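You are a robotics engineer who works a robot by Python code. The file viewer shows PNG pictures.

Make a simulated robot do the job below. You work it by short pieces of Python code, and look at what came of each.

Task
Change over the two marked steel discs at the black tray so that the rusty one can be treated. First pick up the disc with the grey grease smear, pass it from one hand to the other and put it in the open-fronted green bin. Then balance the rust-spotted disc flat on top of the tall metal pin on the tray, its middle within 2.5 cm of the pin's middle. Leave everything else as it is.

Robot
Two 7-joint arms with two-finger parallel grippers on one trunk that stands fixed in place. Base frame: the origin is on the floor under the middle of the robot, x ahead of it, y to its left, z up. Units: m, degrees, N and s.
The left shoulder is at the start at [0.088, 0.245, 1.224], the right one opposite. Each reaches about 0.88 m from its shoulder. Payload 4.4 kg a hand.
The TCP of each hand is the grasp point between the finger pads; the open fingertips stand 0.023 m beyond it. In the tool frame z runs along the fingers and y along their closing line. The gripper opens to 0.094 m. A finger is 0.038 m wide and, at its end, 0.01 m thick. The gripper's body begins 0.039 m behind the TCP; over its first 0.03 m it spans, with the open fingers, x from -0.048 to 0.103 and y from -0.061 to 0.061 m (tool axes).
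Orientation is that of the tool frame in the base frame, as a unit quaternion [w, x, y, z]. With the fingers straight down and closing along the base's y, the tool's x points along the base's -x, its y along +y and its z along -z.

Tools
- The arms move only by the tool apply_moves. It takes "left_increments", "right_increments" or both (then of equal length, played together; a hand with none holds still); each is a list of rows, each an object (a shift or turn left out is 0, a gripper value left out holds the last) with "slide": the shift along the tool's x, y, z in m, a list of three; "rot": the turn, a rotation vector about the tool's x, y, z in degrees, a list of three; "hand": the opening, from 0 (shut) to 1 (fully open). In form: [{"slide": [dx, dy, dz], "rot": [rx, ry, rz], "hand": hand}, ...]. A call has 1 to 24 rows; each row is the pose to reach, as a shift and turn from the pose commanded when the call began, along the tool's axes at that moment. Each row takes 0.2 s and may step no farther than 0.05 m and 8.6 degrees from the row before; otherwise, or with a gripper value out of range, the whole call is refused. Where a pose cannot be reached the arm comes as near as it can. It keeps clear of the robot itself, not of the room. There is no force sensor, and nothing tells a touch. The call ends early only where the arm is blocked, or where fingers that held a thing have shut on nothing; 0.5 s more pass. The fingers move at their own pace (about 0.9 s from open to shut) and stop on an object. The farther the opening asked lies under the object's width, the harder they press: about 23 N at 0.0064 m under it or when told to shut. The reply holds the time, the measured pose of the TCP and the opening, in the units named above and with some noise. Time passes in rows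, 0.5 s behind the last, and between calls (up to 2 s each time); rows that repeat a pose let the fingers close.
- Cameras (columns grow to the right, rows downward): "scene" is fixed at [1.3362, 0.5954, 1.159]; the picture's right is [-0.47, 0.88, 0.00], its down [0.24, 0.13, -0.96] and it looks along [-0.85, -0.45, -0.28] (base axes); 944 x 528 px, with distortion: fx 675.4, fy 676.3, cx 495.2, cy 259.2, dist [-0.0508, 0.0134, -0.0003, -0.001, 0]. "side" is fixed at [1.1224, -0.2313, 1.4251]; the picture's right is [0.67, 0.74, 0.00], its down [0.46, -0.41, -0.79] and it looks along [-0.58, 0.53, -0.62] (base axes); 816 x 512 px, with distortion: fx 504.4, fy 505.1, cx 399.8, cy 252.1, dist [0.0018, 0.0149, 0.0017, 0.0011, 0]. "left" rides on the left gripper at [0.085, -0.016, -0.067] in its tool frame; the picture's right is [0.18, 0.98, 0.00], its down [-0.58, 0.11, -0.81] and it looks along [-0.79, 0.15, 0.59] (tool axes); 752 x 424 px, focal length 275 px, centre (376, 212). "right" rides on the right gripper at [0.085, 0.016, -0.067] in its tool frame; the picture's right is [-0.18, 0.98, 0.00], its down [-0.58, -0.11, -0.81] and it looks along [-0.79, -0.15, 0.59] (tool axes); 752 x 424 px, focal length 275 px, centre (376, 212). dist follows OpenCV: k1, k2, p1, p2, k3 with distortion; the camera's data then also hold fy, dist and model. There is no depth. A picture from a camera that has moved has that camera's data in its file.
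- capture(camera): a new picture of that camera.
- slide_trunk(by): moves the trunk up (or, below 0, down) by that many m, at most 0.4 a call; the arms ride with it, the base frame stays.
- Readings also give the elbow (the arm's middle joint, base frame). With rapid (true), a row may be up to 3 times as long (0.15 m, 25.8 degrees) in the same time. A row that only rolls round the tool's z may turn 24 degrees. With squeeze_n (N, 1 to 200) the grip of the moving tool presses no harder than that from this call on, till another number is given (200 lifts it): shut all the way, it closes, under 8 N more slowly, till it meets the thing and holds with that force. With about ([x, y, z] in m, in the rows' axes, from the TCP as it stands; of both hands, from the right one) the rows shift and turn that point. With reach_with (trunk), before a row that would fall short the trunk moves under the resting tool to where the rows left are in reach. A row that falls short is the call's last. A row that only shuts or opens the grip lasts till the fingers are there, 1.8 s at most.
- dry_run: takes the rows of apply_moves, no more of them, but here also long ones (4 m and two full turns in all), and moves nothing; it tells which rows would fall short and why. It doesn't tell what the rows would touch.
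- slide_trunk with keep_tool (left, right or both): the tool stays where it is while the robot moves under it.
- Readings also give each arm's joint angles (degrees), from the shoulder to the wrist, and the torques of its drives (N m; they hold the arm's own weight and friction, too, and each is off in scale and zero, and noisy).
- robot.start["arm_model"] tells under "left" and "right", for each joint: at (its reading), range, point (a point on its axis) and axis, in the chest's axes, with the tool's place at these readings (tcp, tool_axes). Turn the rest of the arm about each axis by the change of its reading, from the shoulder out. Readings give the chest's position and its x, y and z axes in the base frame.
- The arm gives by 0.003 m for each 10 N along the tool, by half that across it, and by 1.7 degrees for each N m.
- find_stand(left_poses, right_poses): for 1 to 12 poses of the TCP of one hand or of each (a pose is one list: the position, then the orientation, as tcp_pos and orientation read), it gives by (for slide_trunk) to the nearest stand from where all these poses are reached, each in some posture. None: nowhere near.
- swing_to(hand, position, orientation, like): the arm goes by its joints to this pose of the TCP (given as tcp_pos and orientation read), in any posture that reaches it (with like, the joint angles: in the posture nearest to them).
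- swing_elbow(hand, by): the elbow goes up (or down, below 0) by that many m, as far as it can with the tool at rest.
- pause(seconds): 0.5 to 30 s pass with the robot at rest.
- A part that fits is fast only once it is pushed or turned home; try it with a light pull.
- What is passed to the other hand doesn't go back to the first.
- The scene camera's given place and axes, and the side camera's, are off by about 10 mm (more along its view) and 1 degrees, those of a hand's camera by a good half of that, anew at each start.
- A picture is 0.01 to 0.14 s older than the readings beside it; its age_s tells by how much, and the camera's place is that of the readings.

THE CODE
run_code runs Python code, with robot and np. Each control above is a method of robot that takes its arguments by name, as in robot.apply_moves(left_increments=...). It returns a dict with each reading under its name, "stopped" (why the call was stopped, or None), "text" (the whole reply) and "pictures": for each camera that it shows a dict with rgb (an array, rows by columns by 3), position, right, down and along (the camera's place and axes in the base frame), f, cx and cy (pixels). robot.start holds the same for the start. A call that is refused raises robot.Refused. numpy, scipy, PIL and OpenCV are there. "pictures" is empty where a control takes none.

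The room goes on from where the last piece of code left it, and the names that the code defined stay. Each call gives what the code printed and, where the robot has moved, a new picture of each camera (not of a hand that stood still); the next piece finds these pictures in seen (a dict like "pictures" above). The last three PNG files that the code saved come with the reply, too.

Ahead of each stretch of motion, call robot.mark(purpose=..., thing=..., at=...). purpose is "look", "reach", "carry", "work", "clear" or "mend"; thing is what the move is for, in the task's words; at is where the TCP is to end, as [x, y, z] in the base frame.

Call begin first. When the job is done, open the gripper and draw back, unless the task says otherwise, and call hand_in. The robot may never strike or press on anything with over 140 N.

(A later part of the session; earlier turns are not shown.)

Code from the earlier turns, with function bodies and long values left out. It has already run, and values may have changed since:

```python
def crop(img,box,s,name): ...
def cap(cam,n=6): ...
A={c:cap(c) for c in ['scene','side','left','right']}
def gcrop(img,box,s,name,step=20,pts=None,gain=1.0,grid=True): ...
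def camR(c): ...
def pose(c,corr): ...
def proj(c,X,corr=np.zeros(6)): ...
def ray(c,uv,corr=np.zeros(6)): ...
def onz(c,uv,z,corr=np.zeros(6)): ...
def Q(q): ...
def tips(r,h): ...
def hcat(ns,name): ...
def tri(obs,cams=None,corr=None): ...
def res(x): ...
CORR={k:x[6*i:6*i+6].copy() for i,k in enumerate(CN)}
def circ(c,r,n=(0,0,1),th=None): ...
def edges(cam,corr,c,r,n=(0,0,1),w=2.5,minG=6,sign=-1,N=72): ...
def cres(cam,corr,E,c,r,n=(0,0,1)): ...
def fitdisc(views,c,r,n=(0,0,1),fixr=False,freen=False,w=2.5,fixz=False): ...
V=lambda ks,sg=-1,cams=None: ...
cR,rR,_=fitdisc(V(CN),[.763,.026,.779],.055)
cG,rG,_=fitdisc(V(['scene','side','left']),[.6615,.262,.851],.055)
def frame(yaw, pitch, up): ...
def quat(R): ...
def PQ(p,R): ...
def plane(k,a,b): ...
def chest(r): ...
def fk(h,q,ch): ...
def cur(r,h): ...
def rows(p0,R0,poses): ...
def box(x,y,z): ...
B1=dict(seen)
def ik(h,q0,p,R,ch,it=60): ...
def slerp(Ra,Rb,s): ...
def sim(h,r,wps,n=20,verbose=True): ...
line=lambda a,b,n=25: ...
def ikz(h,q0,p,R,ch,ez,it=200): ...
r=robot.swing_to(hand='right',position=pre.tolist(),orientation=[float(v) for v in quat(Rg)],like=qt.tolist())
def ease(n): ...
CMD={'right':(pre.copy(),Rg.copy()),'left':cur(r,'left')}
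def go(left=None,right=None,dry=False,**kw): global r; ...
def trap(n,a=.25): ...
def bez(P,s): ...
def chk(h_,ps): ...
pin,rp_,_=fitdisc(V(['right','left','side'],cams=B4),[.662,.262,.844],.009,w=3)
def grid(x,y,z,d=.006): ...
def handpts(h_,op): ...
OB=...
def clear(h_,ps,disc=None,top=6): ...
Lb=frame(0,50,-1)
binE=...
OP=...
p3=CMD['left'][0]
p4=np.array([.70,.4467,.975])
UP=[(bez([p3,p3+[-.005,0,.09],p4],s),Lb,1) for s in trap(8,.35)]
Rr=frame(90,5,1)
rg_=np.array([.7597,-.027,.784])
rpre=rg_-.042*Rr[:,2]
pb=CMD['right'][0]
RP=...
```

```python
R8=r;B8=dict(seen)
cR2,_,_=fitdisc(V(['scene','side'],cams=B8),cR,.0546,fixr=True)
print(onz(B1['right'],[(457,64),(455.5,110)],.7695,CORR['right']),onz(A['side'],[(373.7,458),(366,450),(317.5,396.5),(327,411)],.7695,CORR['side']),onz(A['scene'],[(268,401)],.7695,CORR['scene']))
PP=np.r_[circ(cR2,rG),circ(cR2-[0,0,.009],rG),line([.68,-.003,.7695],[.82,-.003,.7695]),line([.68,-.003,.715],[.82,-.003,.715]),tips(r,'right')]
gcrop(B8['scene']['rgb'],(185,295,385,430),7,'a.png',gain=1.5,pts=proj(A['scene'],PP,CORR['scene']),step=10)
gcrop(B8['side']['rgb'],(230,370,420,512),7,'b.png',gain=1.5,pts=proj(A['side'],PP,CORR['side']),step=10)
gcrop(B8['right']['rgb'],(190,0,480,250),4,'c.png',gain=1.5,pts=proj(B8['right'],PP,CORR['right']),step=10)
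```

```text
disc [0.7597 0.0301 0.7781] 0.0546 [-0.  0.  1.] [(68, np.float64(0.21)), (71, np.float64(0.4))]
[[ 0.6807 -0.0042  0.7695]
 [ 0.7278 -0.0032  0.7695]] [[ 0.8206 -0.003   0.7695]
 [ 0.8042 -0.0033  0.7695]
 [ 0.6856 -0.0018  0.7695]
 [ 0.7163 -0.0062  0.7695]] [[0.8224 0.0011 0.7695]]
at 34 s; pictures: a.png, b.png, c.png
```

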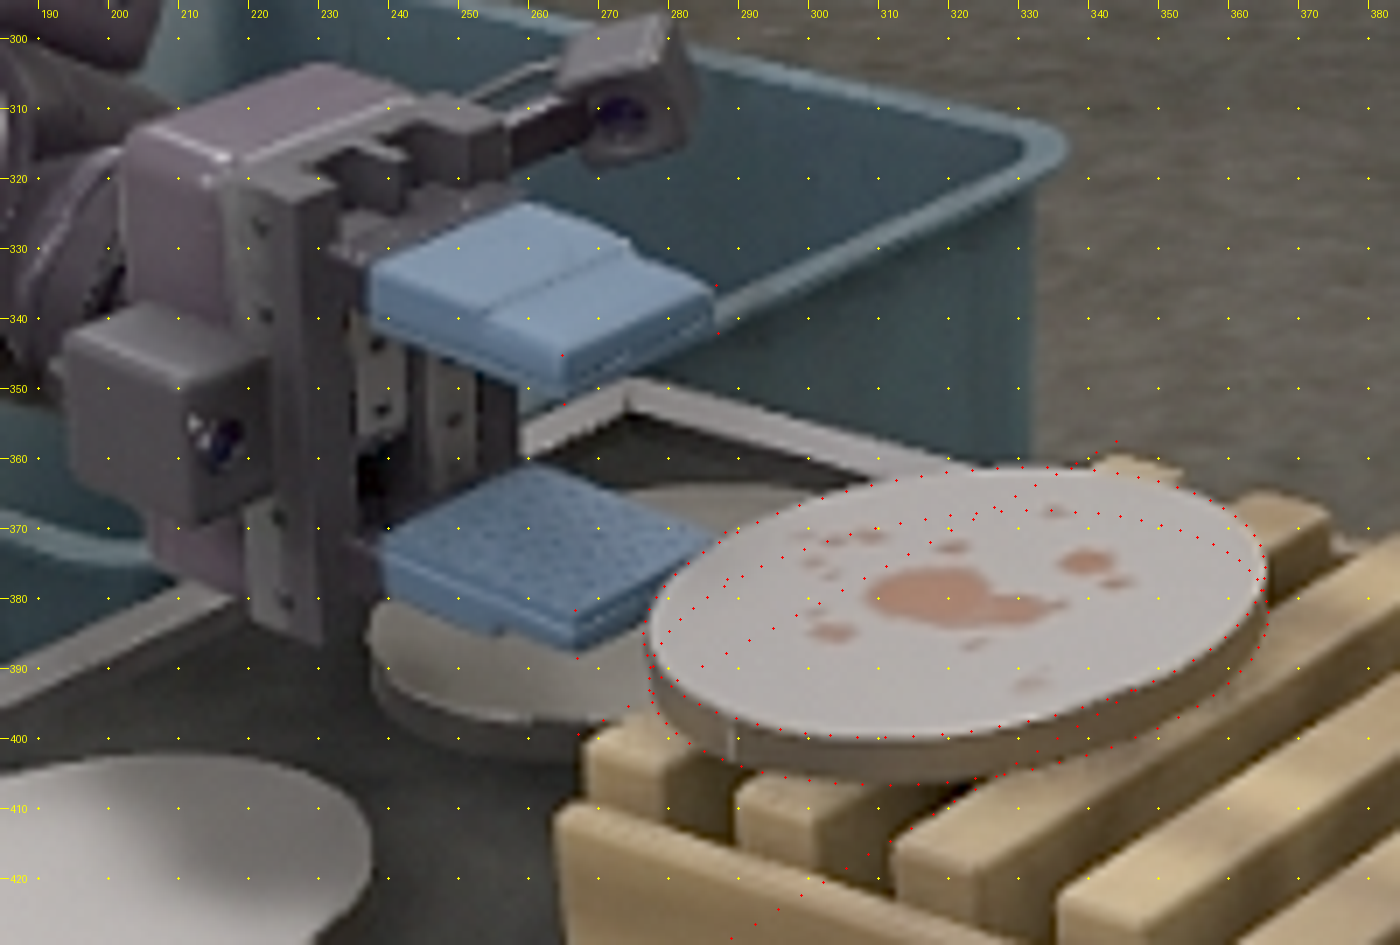

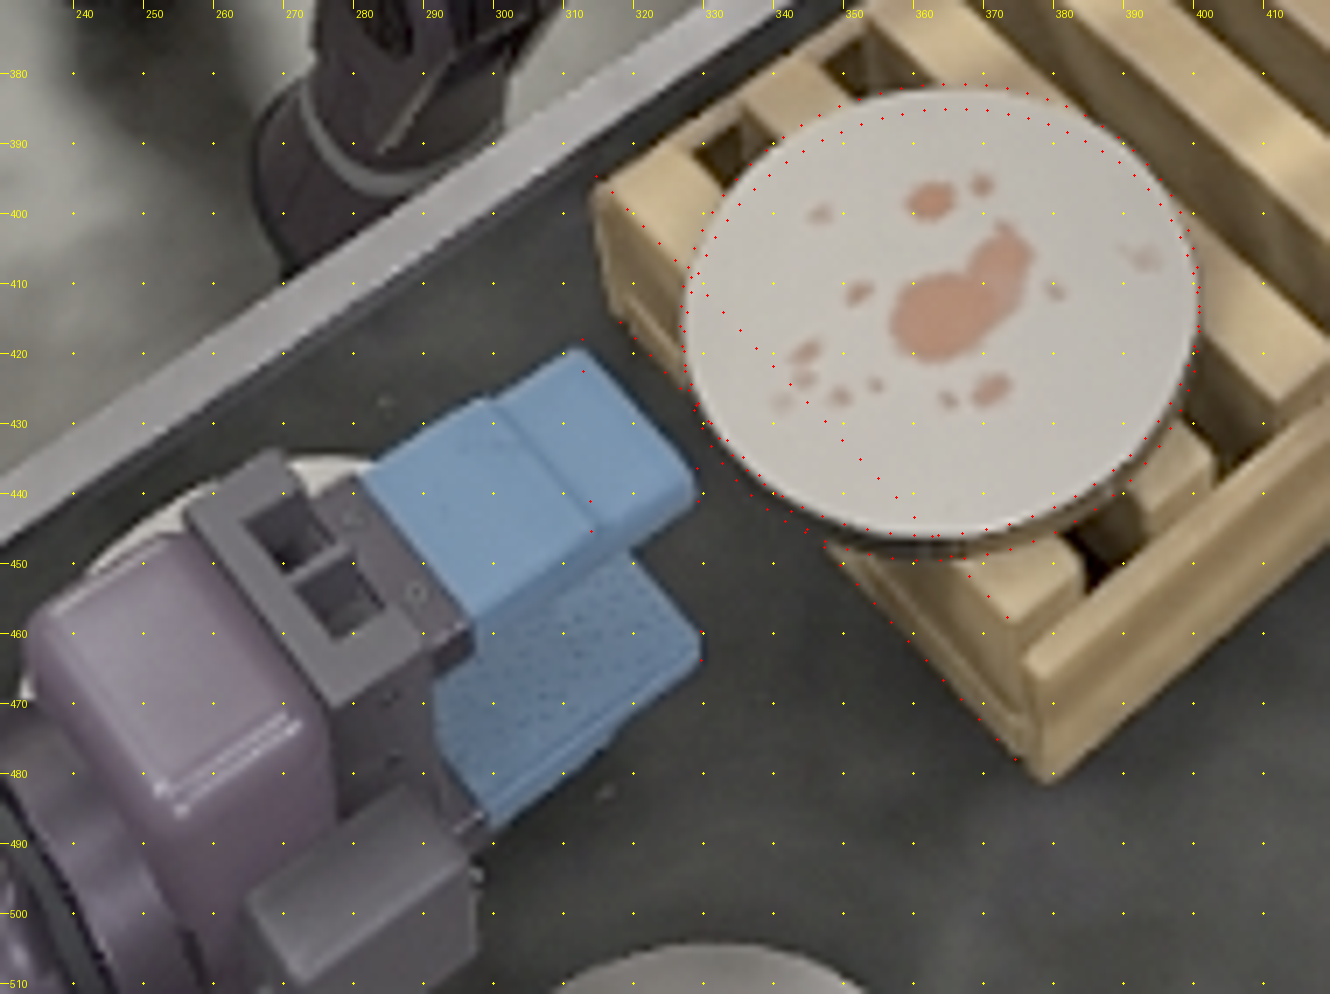

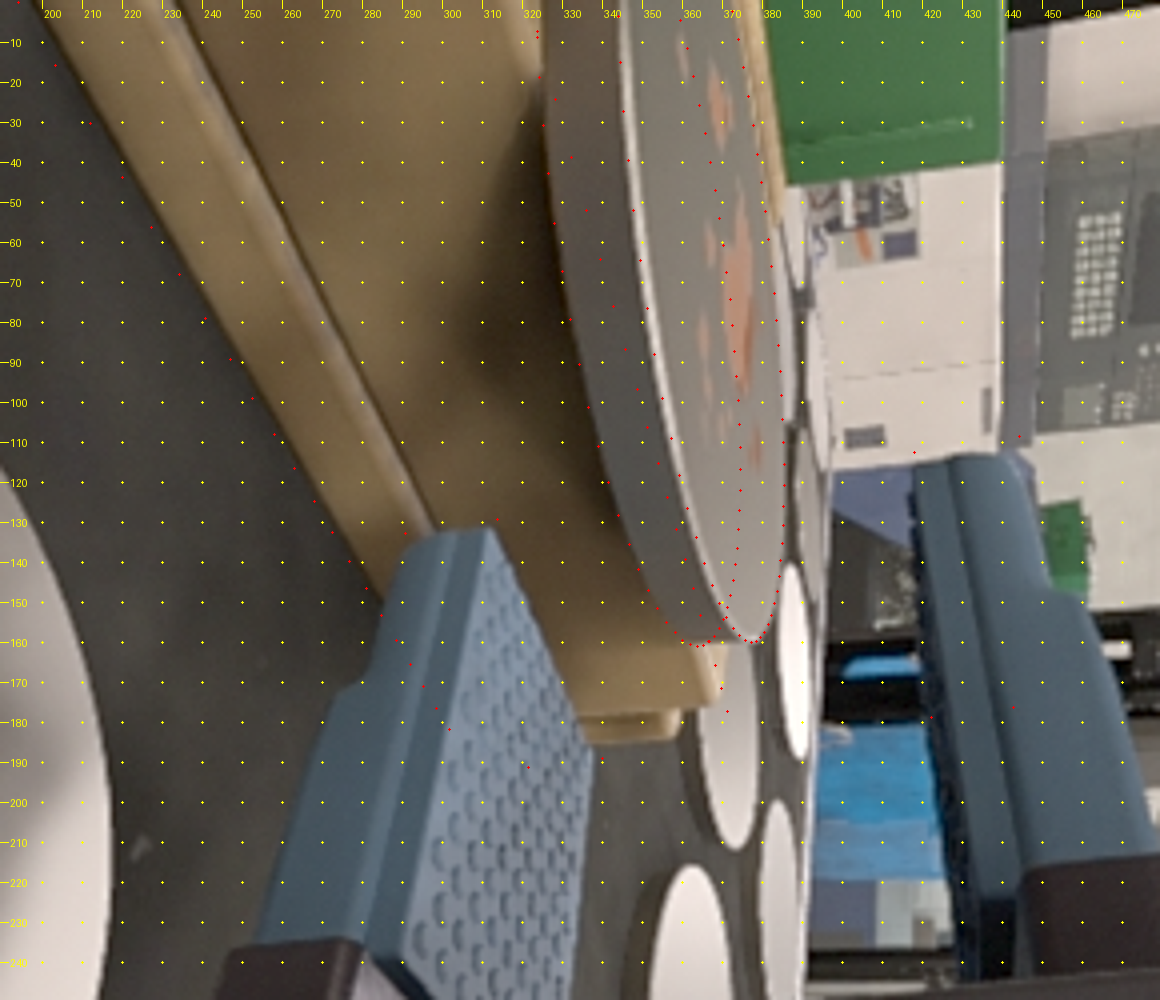

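```python
rg_=np.array([.7597,-.0262,.7837])
ps=[(rpre+(rg_-rpre)*s,Rr,hh) for s,hh in zip(ease(5),[.45,.45,.45,.41,.37])]+[(rg_,Rr,hh) for hh in(.29,.21,.14,0)]
robot.mark(purpose='reach',thing='rust-spotted disc',at=rg_.round(4).tolist())
go(right=ps)
def snap(ks=('scene','side','right')):return {k:robot.capture(camera=k)['pictures'][k] for k in ks}
R9=r;B9=snap();p_,R_=cur(r,'right')
c9,_,n9=fitdisc(V(['scene','side'],cams=B9),p_+R_@[0,.0045,.0565],.0546,R_[:,1],fixr=True,freen=True)
print('in tool',R_.T@(c9-.0045*n9-p_),R_.T@n9)
PP=np.r_[circ(c9,rG,n9),circ(c9-.009*n9,rG,n9),line([.68,-.003,.7695],[.82,-.003,.7695])]
gcrop(B9['scene']['rgb'],(205,295,405,430),7,'a.png',gain=1.5,pts=proj(A['scene'],PP,CORR['scene']),step=10)
gcrop(B9['side']['rgb'],(250,370,440,512),7,'b.png',gain=1.5,pts=proj(A['side'],PP,CORR['side']),step=10)
gcrop(B9['right']['rgb'],(190,0,480,260),4,'c.png',gain=1.5,pts=proj(B9['right'],PP,CORR['right']),step=10)
```

```text
None
time: 37.4
left_tcp_pos: [0.6998, 0.4465, 0.9761]
left_orientation: [0.242, -0.664, 0.665, -0.242]
left_grip_width: 0.0938
left_joint angles: [-6.9, 98.8, 61.0, 117.0, 76.9, -62.3, 128.4]
left_joint torques: [9.78, 12.33, 11.84, -2.31, -0.12, 0.4, -0.11]
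left_elbow: [0.2912, 0.6101, 1.0631]
right_tcp_pos: [0.7601, -0.0262, 0.7826]
right_orientation: [-0.001, -0.001, 0.738, 0.675]
right_grip_width: 0.0099
right_joint angles: [128.2, 58.9, -116.0, 91.4, -134.0, -44.5, -56.4]
right_joint torques: [32.37, 5.98, 7.71, -3.54, 0.4, -1.46, 0.25]
right_elbow: [0.6005, -0.3993, 1.0196]
right joints allow a turn about the tool's z of: [240.0, -130.0]
trunk travel left (down, up): [-0.035, 0.353]
chest position: [0.2136, 0.0005, 1.0254]
chest axes: [[0.713, 0.0, -0.7012], [0.0, 1.0, 0.0], [0.7012, 0.0, 0.713]]
right err [ 0.0004  0.     -0.0011] [ 0.1058  0.1619 -0.0071]
disc [0.7594 0.031  0.7826] 0.0546 [0.0006 0.0832 0.9965] [(63, np.float64(0.22)), (58, np.float64(0.36))]
in tool [0.0005 0.0006 0.057 ] [-0.0007  1.     -0.0058]
at 37 s; pictures: scene, right, side, a.png, b.png, c.png
```

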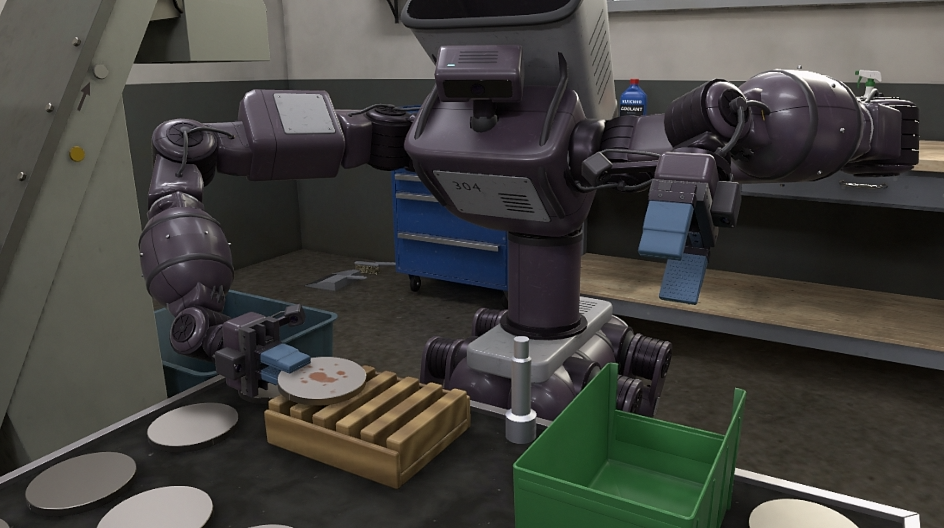

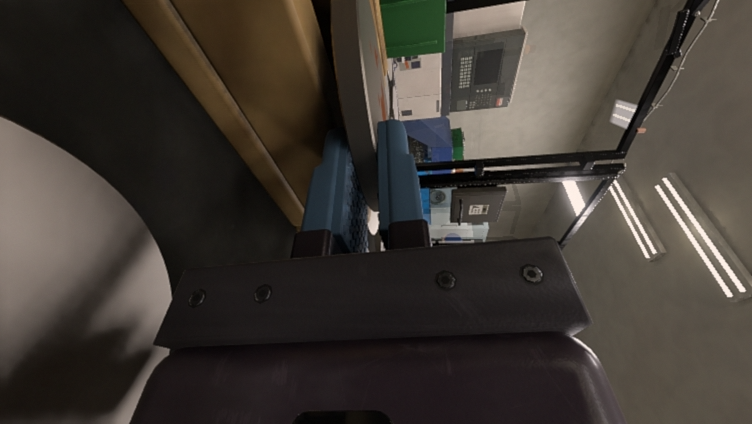

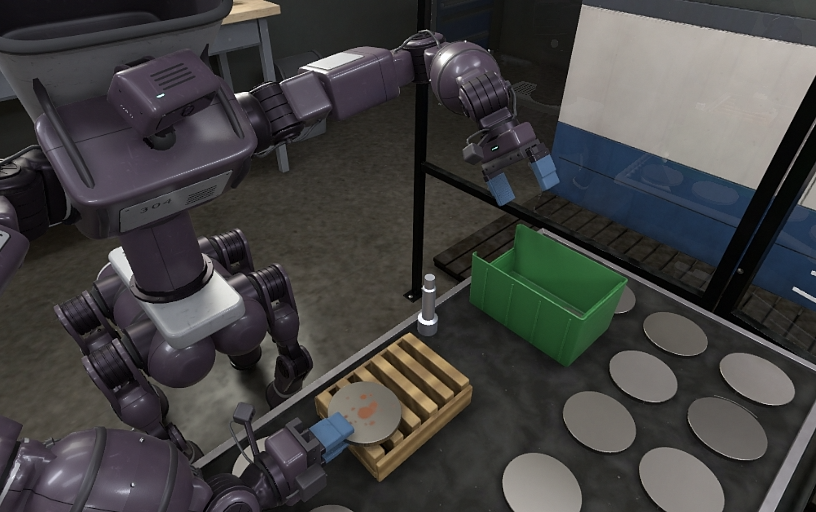

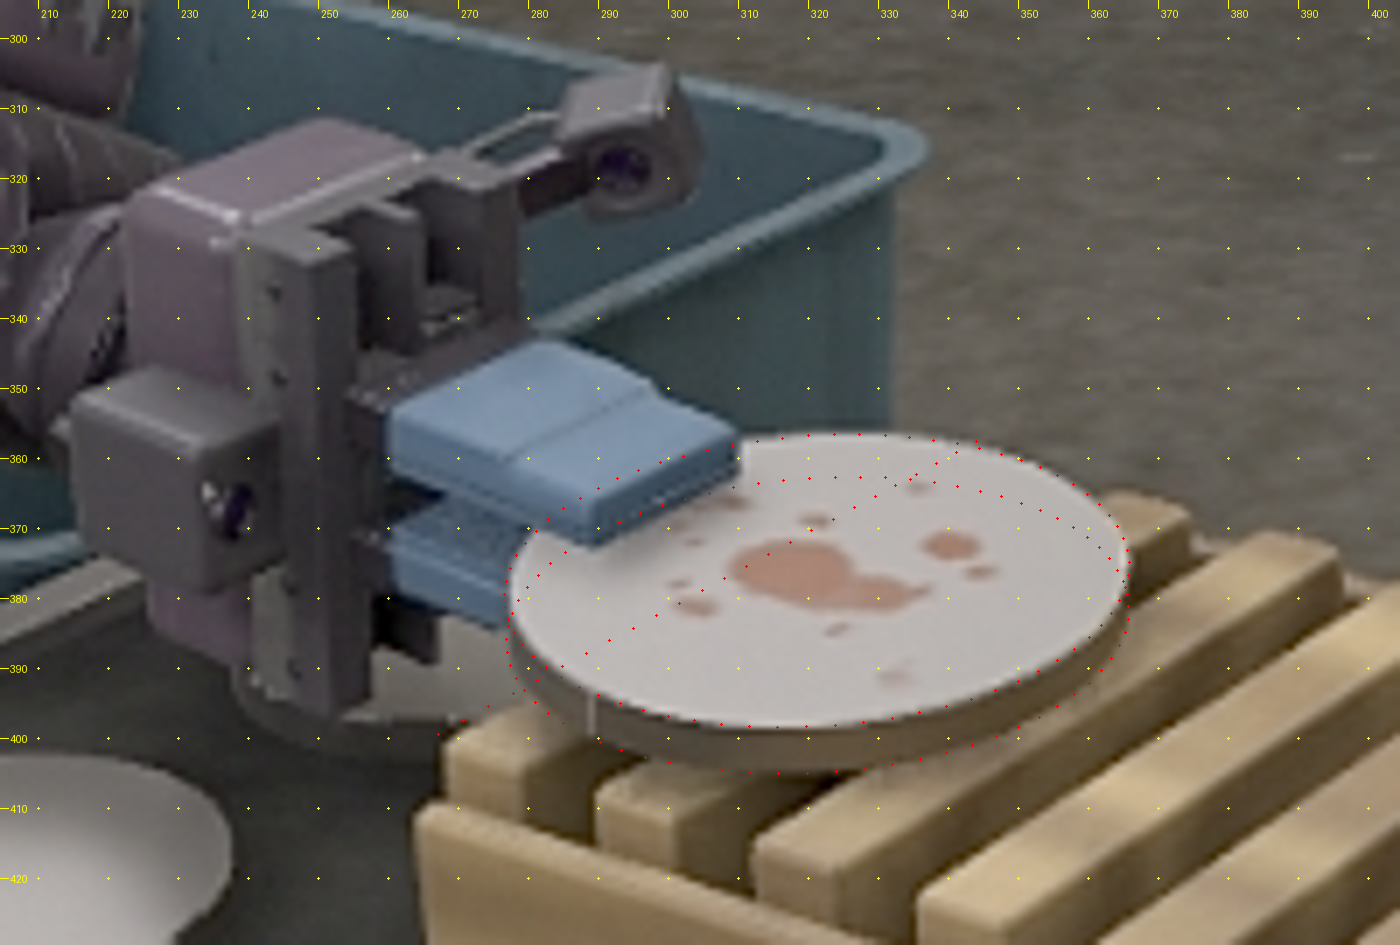

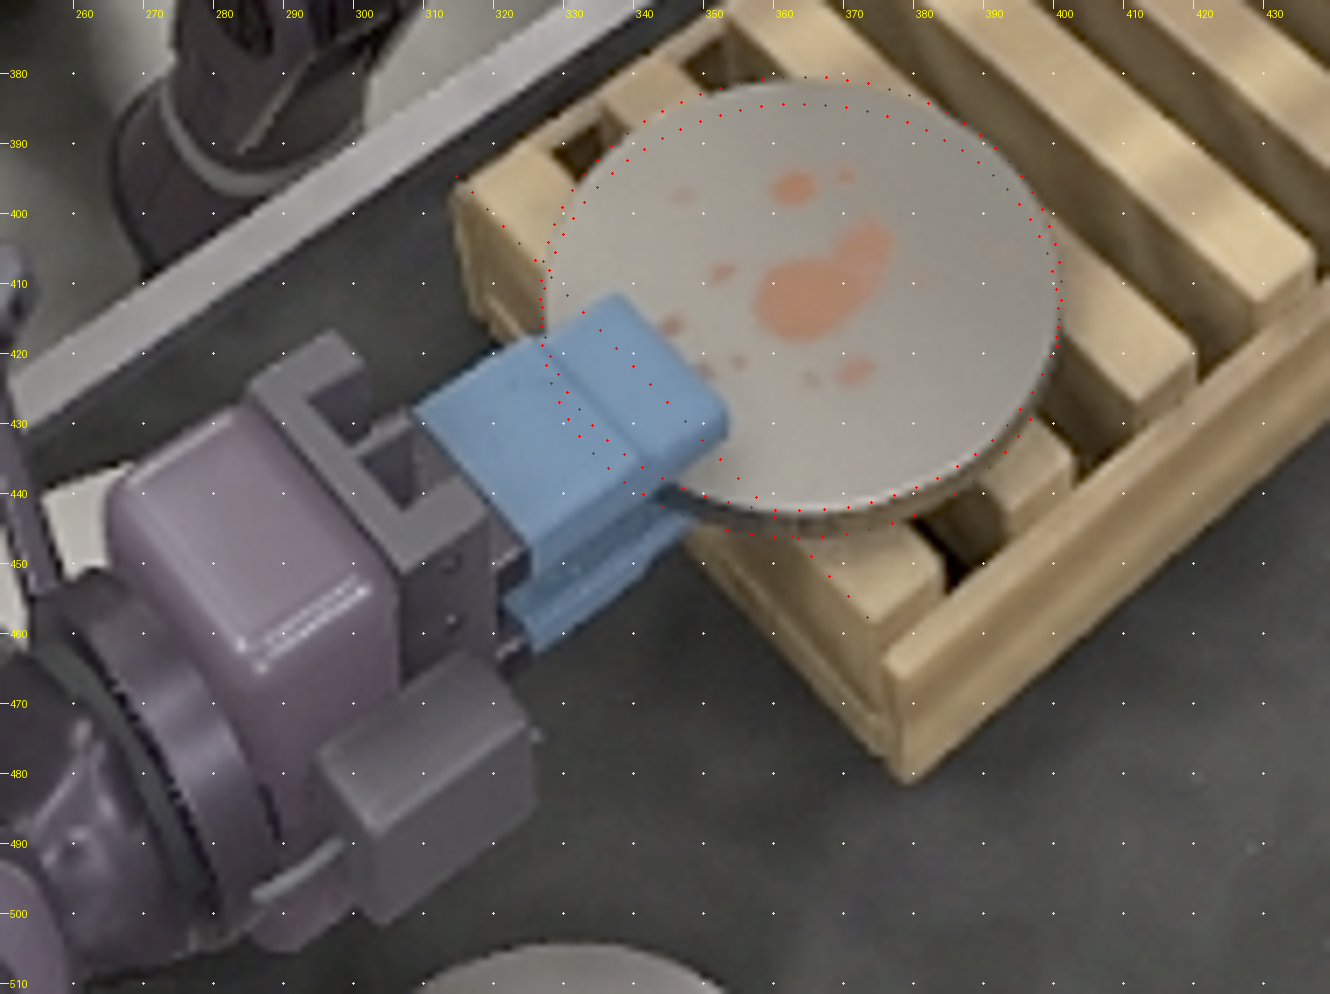

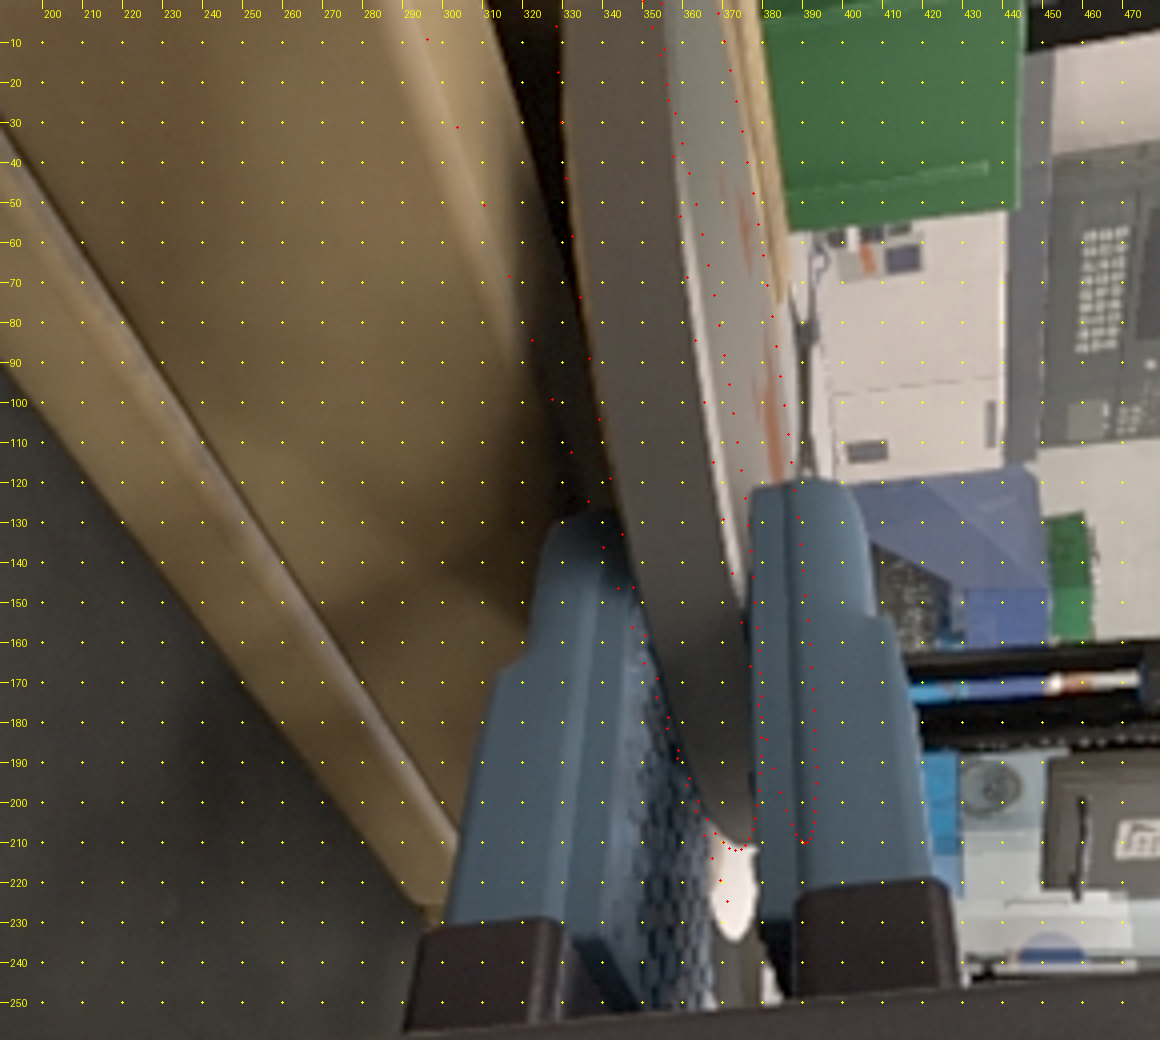

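```python
pl=rg_+[0,0,.028]
ps=[(rg_+(pl-rg_)*s,frame(90,5*(1-s),1),0) for s in ease(5)]
robot.mark(purpose='carry',thing='rust-spotted disc',at=pl.round(4).tolist())
go(right=ps)
R10=r;B10=snap();p_,R_=cur(r,'right')
c9,_,n9=fitdisc(V(['scene','side'],cams=B10),p_+R_@[0,.0045,.057],.0546,R_[:,1],fixr=True,freen=True)
print('in tool',R_.T@(c9-.0045*n9-p_),R_.T@n9)
```

```text
None
time: 38.9
left_tcp_pos: [0.6998, 0.4466, 0.9762]
left_orientation: [0.242, -0.664, 0.665, -0.242]
left_grip_width: 0.0938
left_joint angles: [-6.9, 98.8, 61.0, 116.9, 76.9, -62.3, 128.4]
left_joint torques: [9.58, 12.04, 11.55, -2.63, -0.14, 0.5, -0.08]
left_elbow: [0.2931, 0.6111, 1.0664]
right_tcp_pos: [0.7601, -0.0265, 0.8106]
right_orientation: [0.001, -0.001, 0.708, 0.706]
right_grip_width: 0.0099
right_joint angles: [128.9, 60.2, -114.8, 92.7, -131.4, -47.3, -57.5]
right_joint torques: [35.88, 5.96, 9.32, -3.69, 0.76, -2.59, 0.26]
right_elbow: [0.5977, -0.4068, 1.0264]
right joints allow a turn about the tool's z of: [240.0, -130.0]
trunk travel left (down, up): [-0.035, 0.353]
chest position: [0.2135, 0.0006, 1.0257]
chest axes: [[0.7135, -0.0001, -0.7007], [0.0, 1.0, -0.0001], [0.7007, 0.0001, 0.7135]]
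right err [ 0.0004 -0.0003 -0.0011] [ 0.1621  0.     -0.1621]
disc [0.7596 0.0307 0.8146] 0.0546 [-0.0021  0.0149  0.9999] [(63, np.float64(0.27)), (63, np.float64(0.31))]
in tool [ 0.0005 -0.0004  0.0572] [-0.0007  0.9999  0.0121]
at 39 s; pictures: scene, right, side
```

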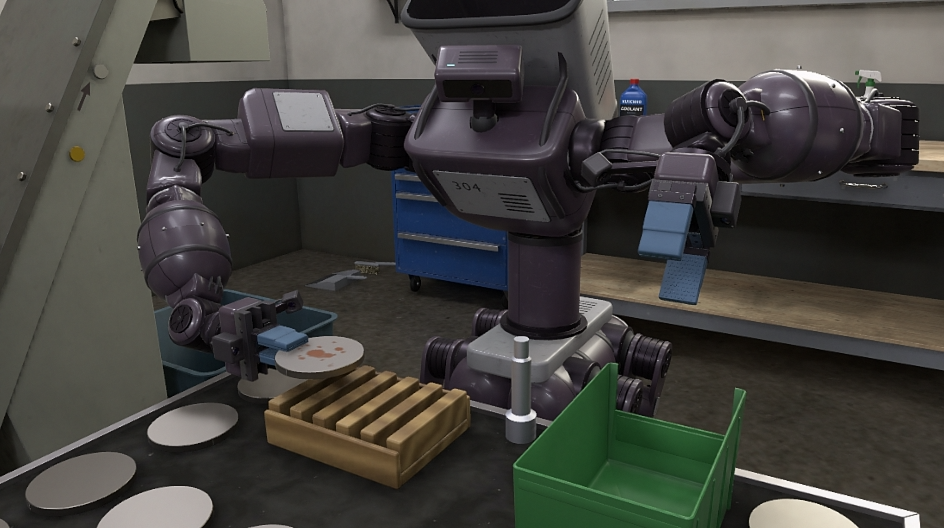

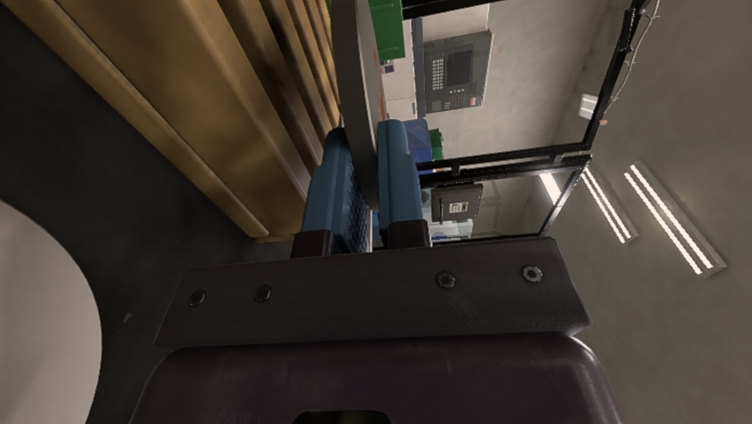

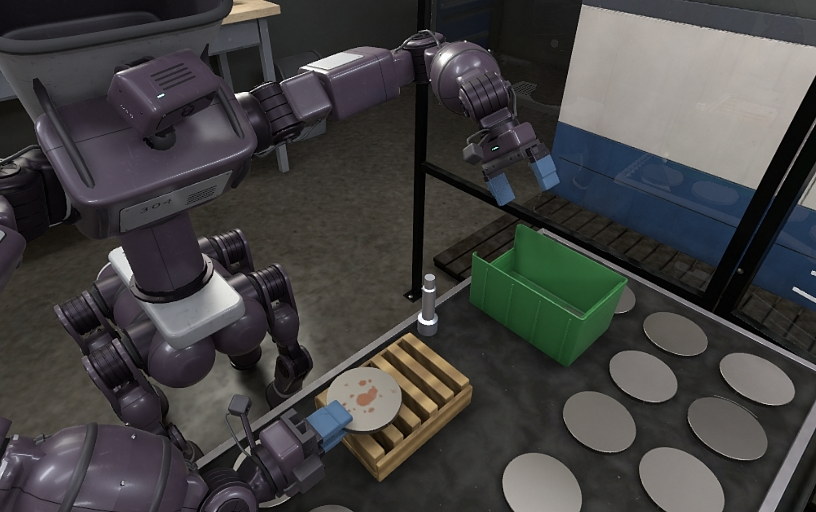

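```python
OB.pop('rust',None)
dr=np.array([.0005,-.0004,.057]);Rp=frame(72,-.7,1)
c0=pl+CMD['right'][1]@dr;c1=np.array([.662,.262,.860])
RP=[]
for s in trap(16,.4):
    R_=frame(90-18*s,-.7*s,1);RP.append((bez([c0,c0+[-.005,.015,.06],[.675,.22,.885],c1],s)-R_@dr,R_,0))
chk('right',RP);clear('right',RP,dr)
sim('right',r,RP[1::2],n=3)
if go(right=RP,dry=True)=='every row is in reach':
    robot.mark(purpose='carry',thing='rust-spotted disc',at=RP[-1][0].round(4).tolist())
    go(right=RP)
    R11=r;B11=snap();p_,R_=cur(r,'right')
    c9,_,n9=fitdisc(V(['scene','side'],cams=B11),p_+R_@[0,.0045,.057],.0546,R_[:,1],fixr=True,freen=True)
    print('in tool',R_.T@(c9-.0045*n9-p_),R_.T@n9)
    PP=np.r_[circ(c9,rG,n9),circ(c9-.009*n9,rG,n9),circ(pin,.009)[::4],circ([.662,.262,.82],.0115)[::4]]
    gcrop(B11['scene']['rgb'],(410,260,590,400),7,'a.png',gain=1.5,pts=proj(A['scene'],PP,CORR['scene']),step=10)
    gcrop(B11['side']['rgb'],(330,225,490,345),7,'b.png',gain=1.5,pts=proj(A['side'],PP,CORR['side']),step=10)
    gcrop(B11['right']['rgb'],(190,0,480,260),4,'c.png',gain=1.5,pts=proj(B11['right'],PP,CORR['right']),step=10)
```

```text
right 16 max step [np.float64(0.035747946137823304), np.float64(1.8715433518248474)]
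[(('fing', 'pin'), 0.0189, 15), (('disc', 'pin'), 0.0231, 10), (('fing', 'pallet'), 0.0281, 0), (('body', 'pallet'), 0.0355, 5), (('wrist', 'd1'), 0.0373, 0), (('disc', 'pallet'), 0.0382, 0)]
right [ 0.758 -0.024  0.817] [ 129.   61. -114.   94. -130.  -46.  -58.] err 0.0 elbow [ 0.596 -0.41   1.028] wrist [ 0.757 -0.186  0.817]
right [ 0.752 -0.013  0.833] [ 130.   62. -112.   98. -127.  -42.  -61.] err 0.0 elbow [ 0.593 -0.414  1.033] wrist [ 0.745 -0.175  0.832]
right [0.735 0.021 0.852] [ 128.   61. -106.  103. -120.  -33.  -68.] err 0.0 elbow [ 0.594 -0.412  1.028] wrist [ 0.72  -0.141  0.852]
right [0.705 0.08  0.868] [ 120.   57.  -92.  109. -100.  -19.  -91.] err 0.0 elbow [ 0.6   -0.397  0.984] wrist [ 0.68  -0.08   0.867]
right [0.675 0.143 0.872] [ 121.   49.  -91.  111.  -60.  -22. -131.] err 0.0 elbow [ 0.618 -0.347  0.971] wrist [ 0.639 -0.015  0.87 ]
right [0.655 0.185 0.868] [ 126.   42.  -97.  110.  -48.  -31. -140.] err 0.0 elbow [ 0.632 -0.297  0.985] wrist [0.611 0.029 0.866]
right [0.647 0.203 0.862] [ 126.   38.  -98.  110.  -44.  -35. -143.] err 0.0 elbow [ 0.635 -0.274  0.984] wrist [0.598 0.048 0.86 ]
right [0.645 0.208 0.86 ] [ 127.   38.  -98.  109.  -43.  -37. -144.] err 0.0 elbow [ 0.636 -0.268  0.983] wrist [0.595 0.053 0.858]
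dry: every row is in reach
None
time: 43.2
left_tcp_pos: [0.6999, 0.4467, 0.9759]
left_orientation: [0.242, -0.664, 0.665, -0.242]
left_grip_width: 0.0938
left_joint angles: [-6.8, 98.8, 61.1, 117.0, 76.9, -62.5, 128.4]
left_joint torques: [9.72, 12.2, 11.79, -2.38, -0.12, 0.39, -0.08]
left_elbow: [0.2931, 0.6107, 1.0615]
right_tcp_pos: [0.6434, 0.2072, 0.8599]
right_orientation: [0.109, 0.11, 0.696, 0.701]
right_grip_width: 0.0099
right_joint angles: [129.3, 37.3, -101.1, 109.4, -43.9, -37.9, -140.5]
right_joint torques: [34.03, 5.58, 11.02, -0.6, -1.08, -1.92, 0.31]
right_elbow: [0.6378, -0.2632, 0.9964]
right joints allow a turn about the tool's z of: [330.0, -70.0]
trunk travel left (down, up): [-0.035, 0.353]
chest position: [0.2139, 0.0006, 1.025]
chest axes: [[0.7118, -0.0001, -0.7024], [0.0, 1.0, -0.0001], [0.7024, 0.0001, 0.7118]]
right err [-0.0015 -0.0004  0.0002] [0.3125 0.1803 0.1445]
disc [0.6618 0.2624 0.8641] 0.0546 [ 0.0033 -0.0009  1.    ] [(64, np.float64(0.29)), (64, np.float64(0.2))]
in tool [-0.0006 -0.0007  0.0581] [-0.0009  1.      0.0069]
at 43 s; pictures: scene, right, side, a.png, b.png, c.png
```

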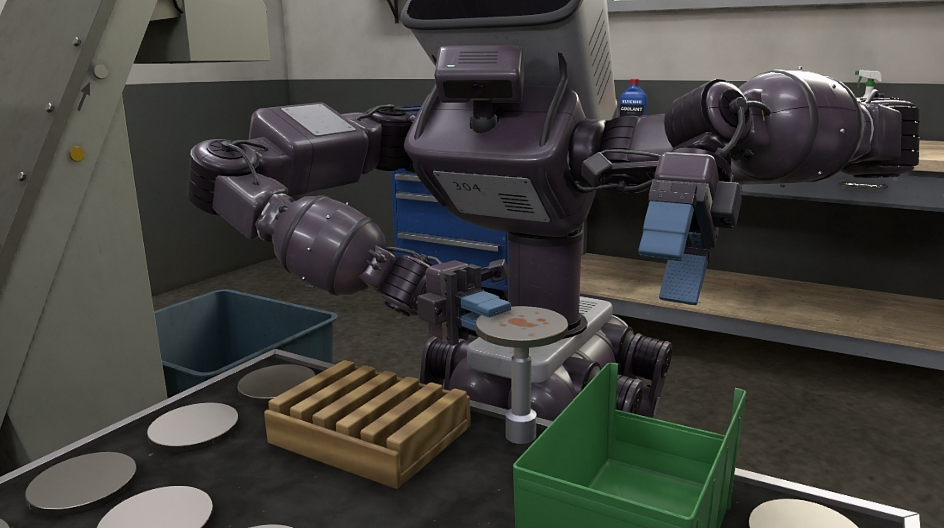

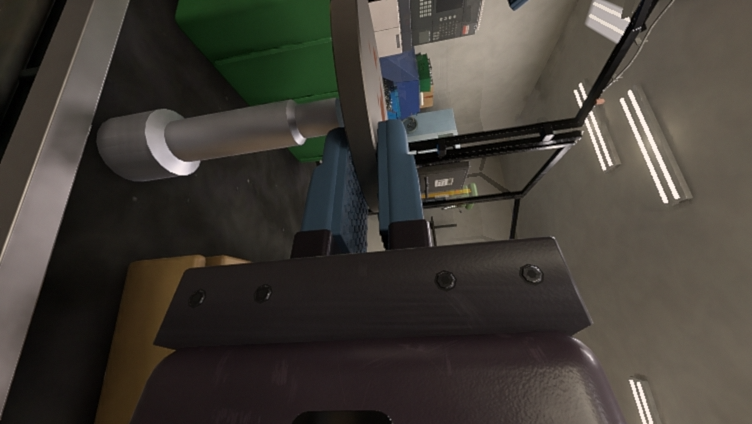

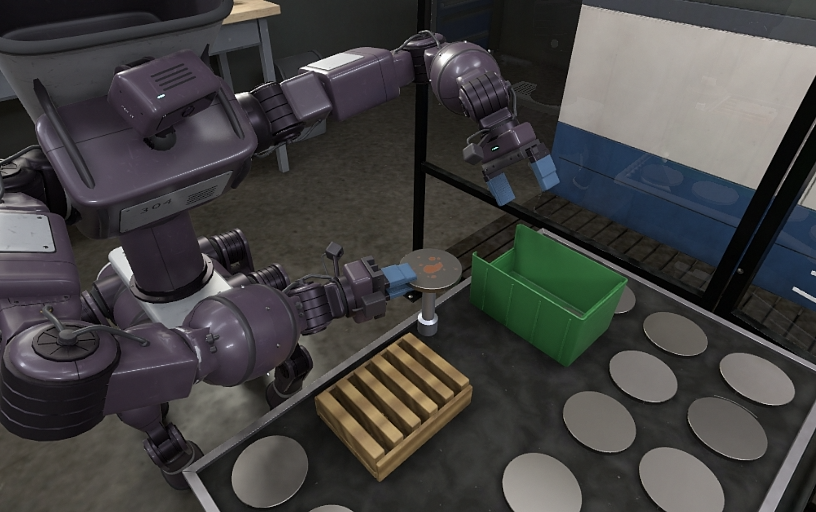

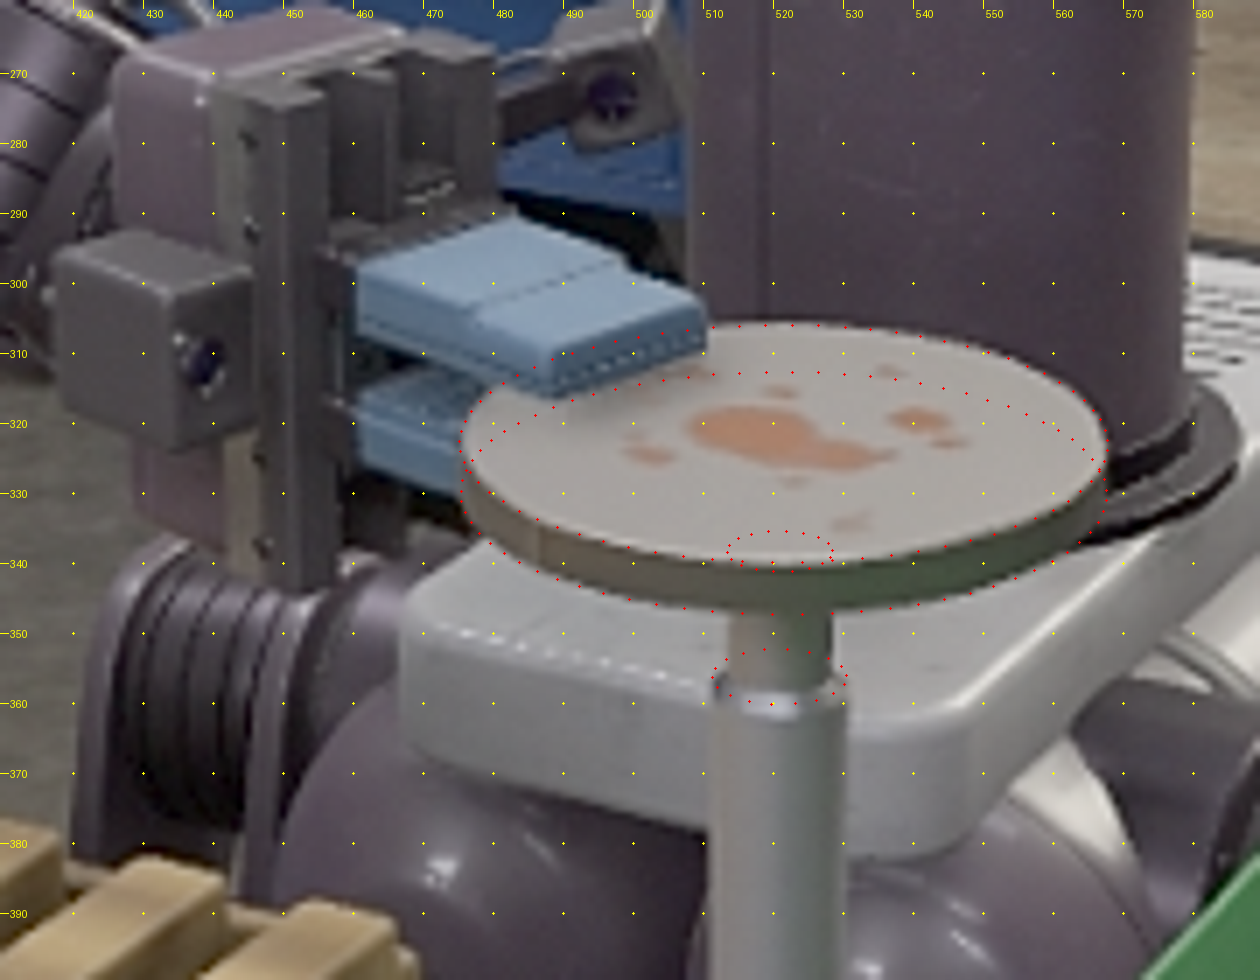

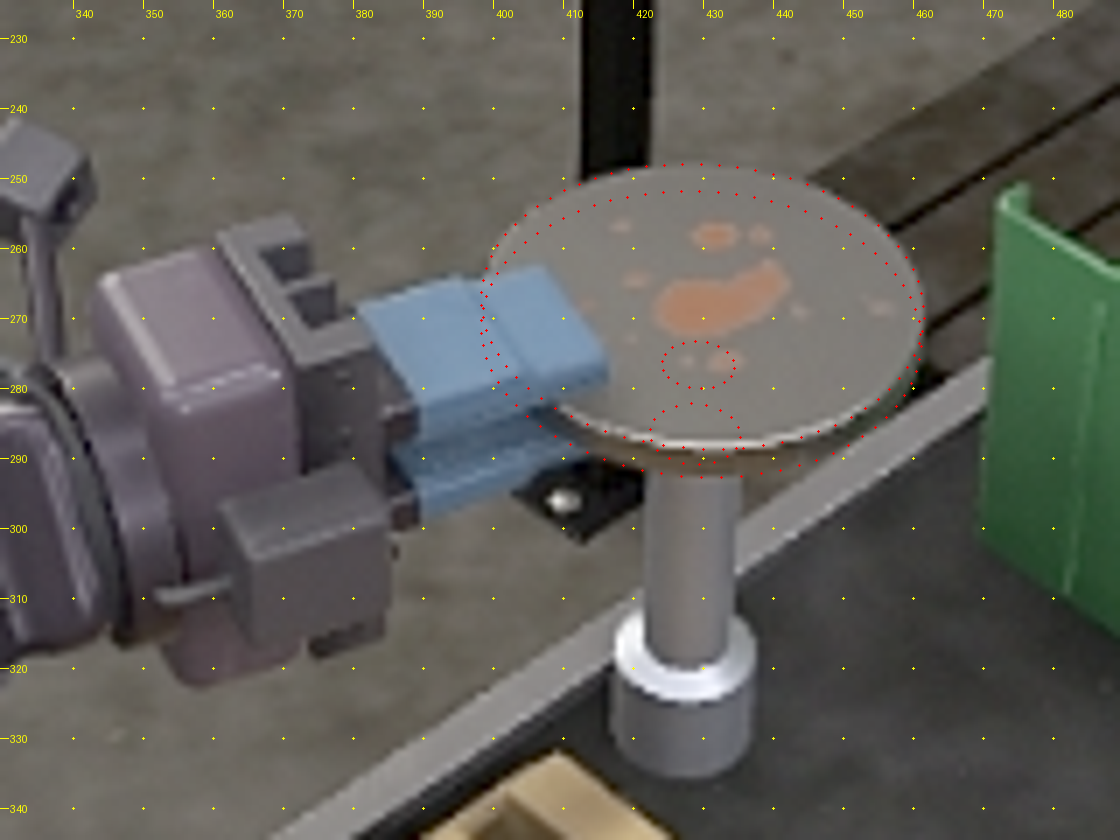

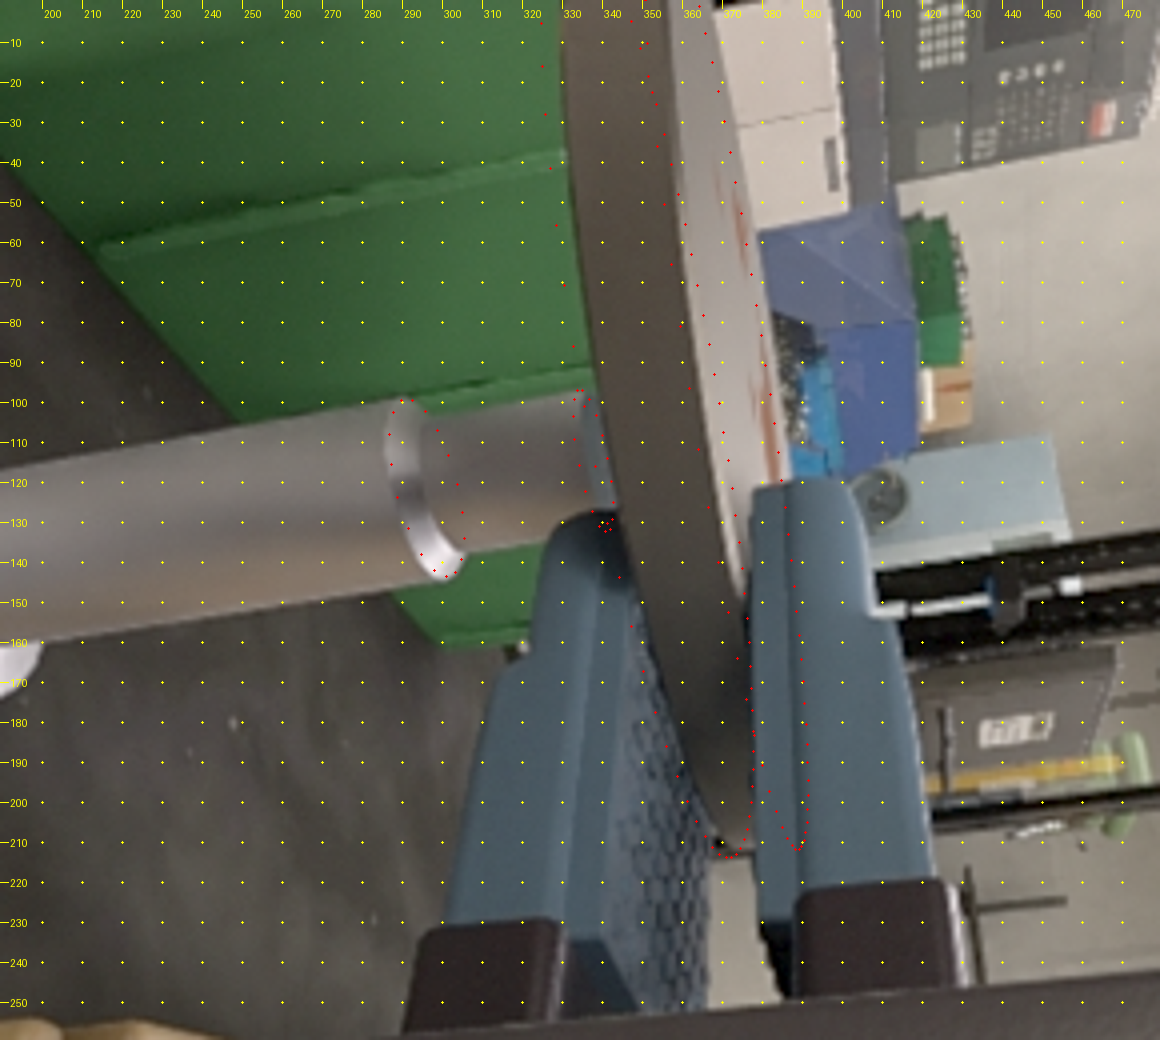

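```python
pa=CMD['right'][0];pd=pa+[0.0002,-.0003,-.0128]
ps=[(pa+(pd-pa)*s,Rp,0) for s in (.25,.58,.82,.95,1)]
robot.mark(purpose='carry',thing='rust-spotted disc',at=pd.round(4).tolist())
go(right=ps)
R12=r;B12=snap();p_,R_=cur(r,'right')
c9,_,n9=fitdisc(V(['scene','side'],cams=B12),cG,.0546,fixr=True,freen=True)
print('reference: greasy disc at start');fitdisc(V(['scene','side']),cG,.0546,fixr=True,freen=True);
```

```text
None
time: 44.3
left_tcp_pos: [0.7002, 0.4472, 0.9768]
left_orientation: [0.242, -0.665, 0.665, -0.241]
left_grip_width: 0.0938
left_joint angles: [-6.8, 98.8, 61.1, 117.0, 76.9, -62.5, 128.4]
left_joint torques: [10.11, 11.85, 11.66, -2.27, -0.14, 0.48, -0.09]
left_elbow: [0.2931, 0.6107, 1.0615]
right_tcp_pos: [0.6449, 0.206, 0.8476]
right_orientation: [0.109, 0.109, 0.694, 0.703]
right_grip_width: 0.0099
right_joint angles: [127.6, 36.9, -101.1, 108.4, -45.9, -37.8, -140.0]
right_joint torques: [33.08, 4.51, 10.66, -0.61, -0.94, -1.68, 0.32]
right_elbow: [0.6362, -0.2645, 0.9872]
right joints allow a turn about the tool's z of: [340.0, -70.0]
trunk travel left (down, up): [-0.035, 0.353]
chest position: [0.214, 0.0006, 1.025]
chest axes: [[0.7118, -0.0001, -0.7023], [0.0, 1.0, -0.0001], [0.7023, 0.0001, 0.7118]]
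right err [-0.0002 -0.0013  0.0007] [-0.0204  0.2605  0.1157]
disc [0.6624 0.2619 0.852 ] 0.0546 [ 0.0009 -0.0064  1.    ] [(64, np.float64(0.21)), (64, np.float64(0.2))]
reference: greasy disc at start
disc [0.6618 0.2618 0.8521] 0.0546 [0.0017 0.0035 1.    ] [(71, np.float64(0.2)), (72, np.float64(0.2))]
at 44 s; pictures: scene, right, side
```

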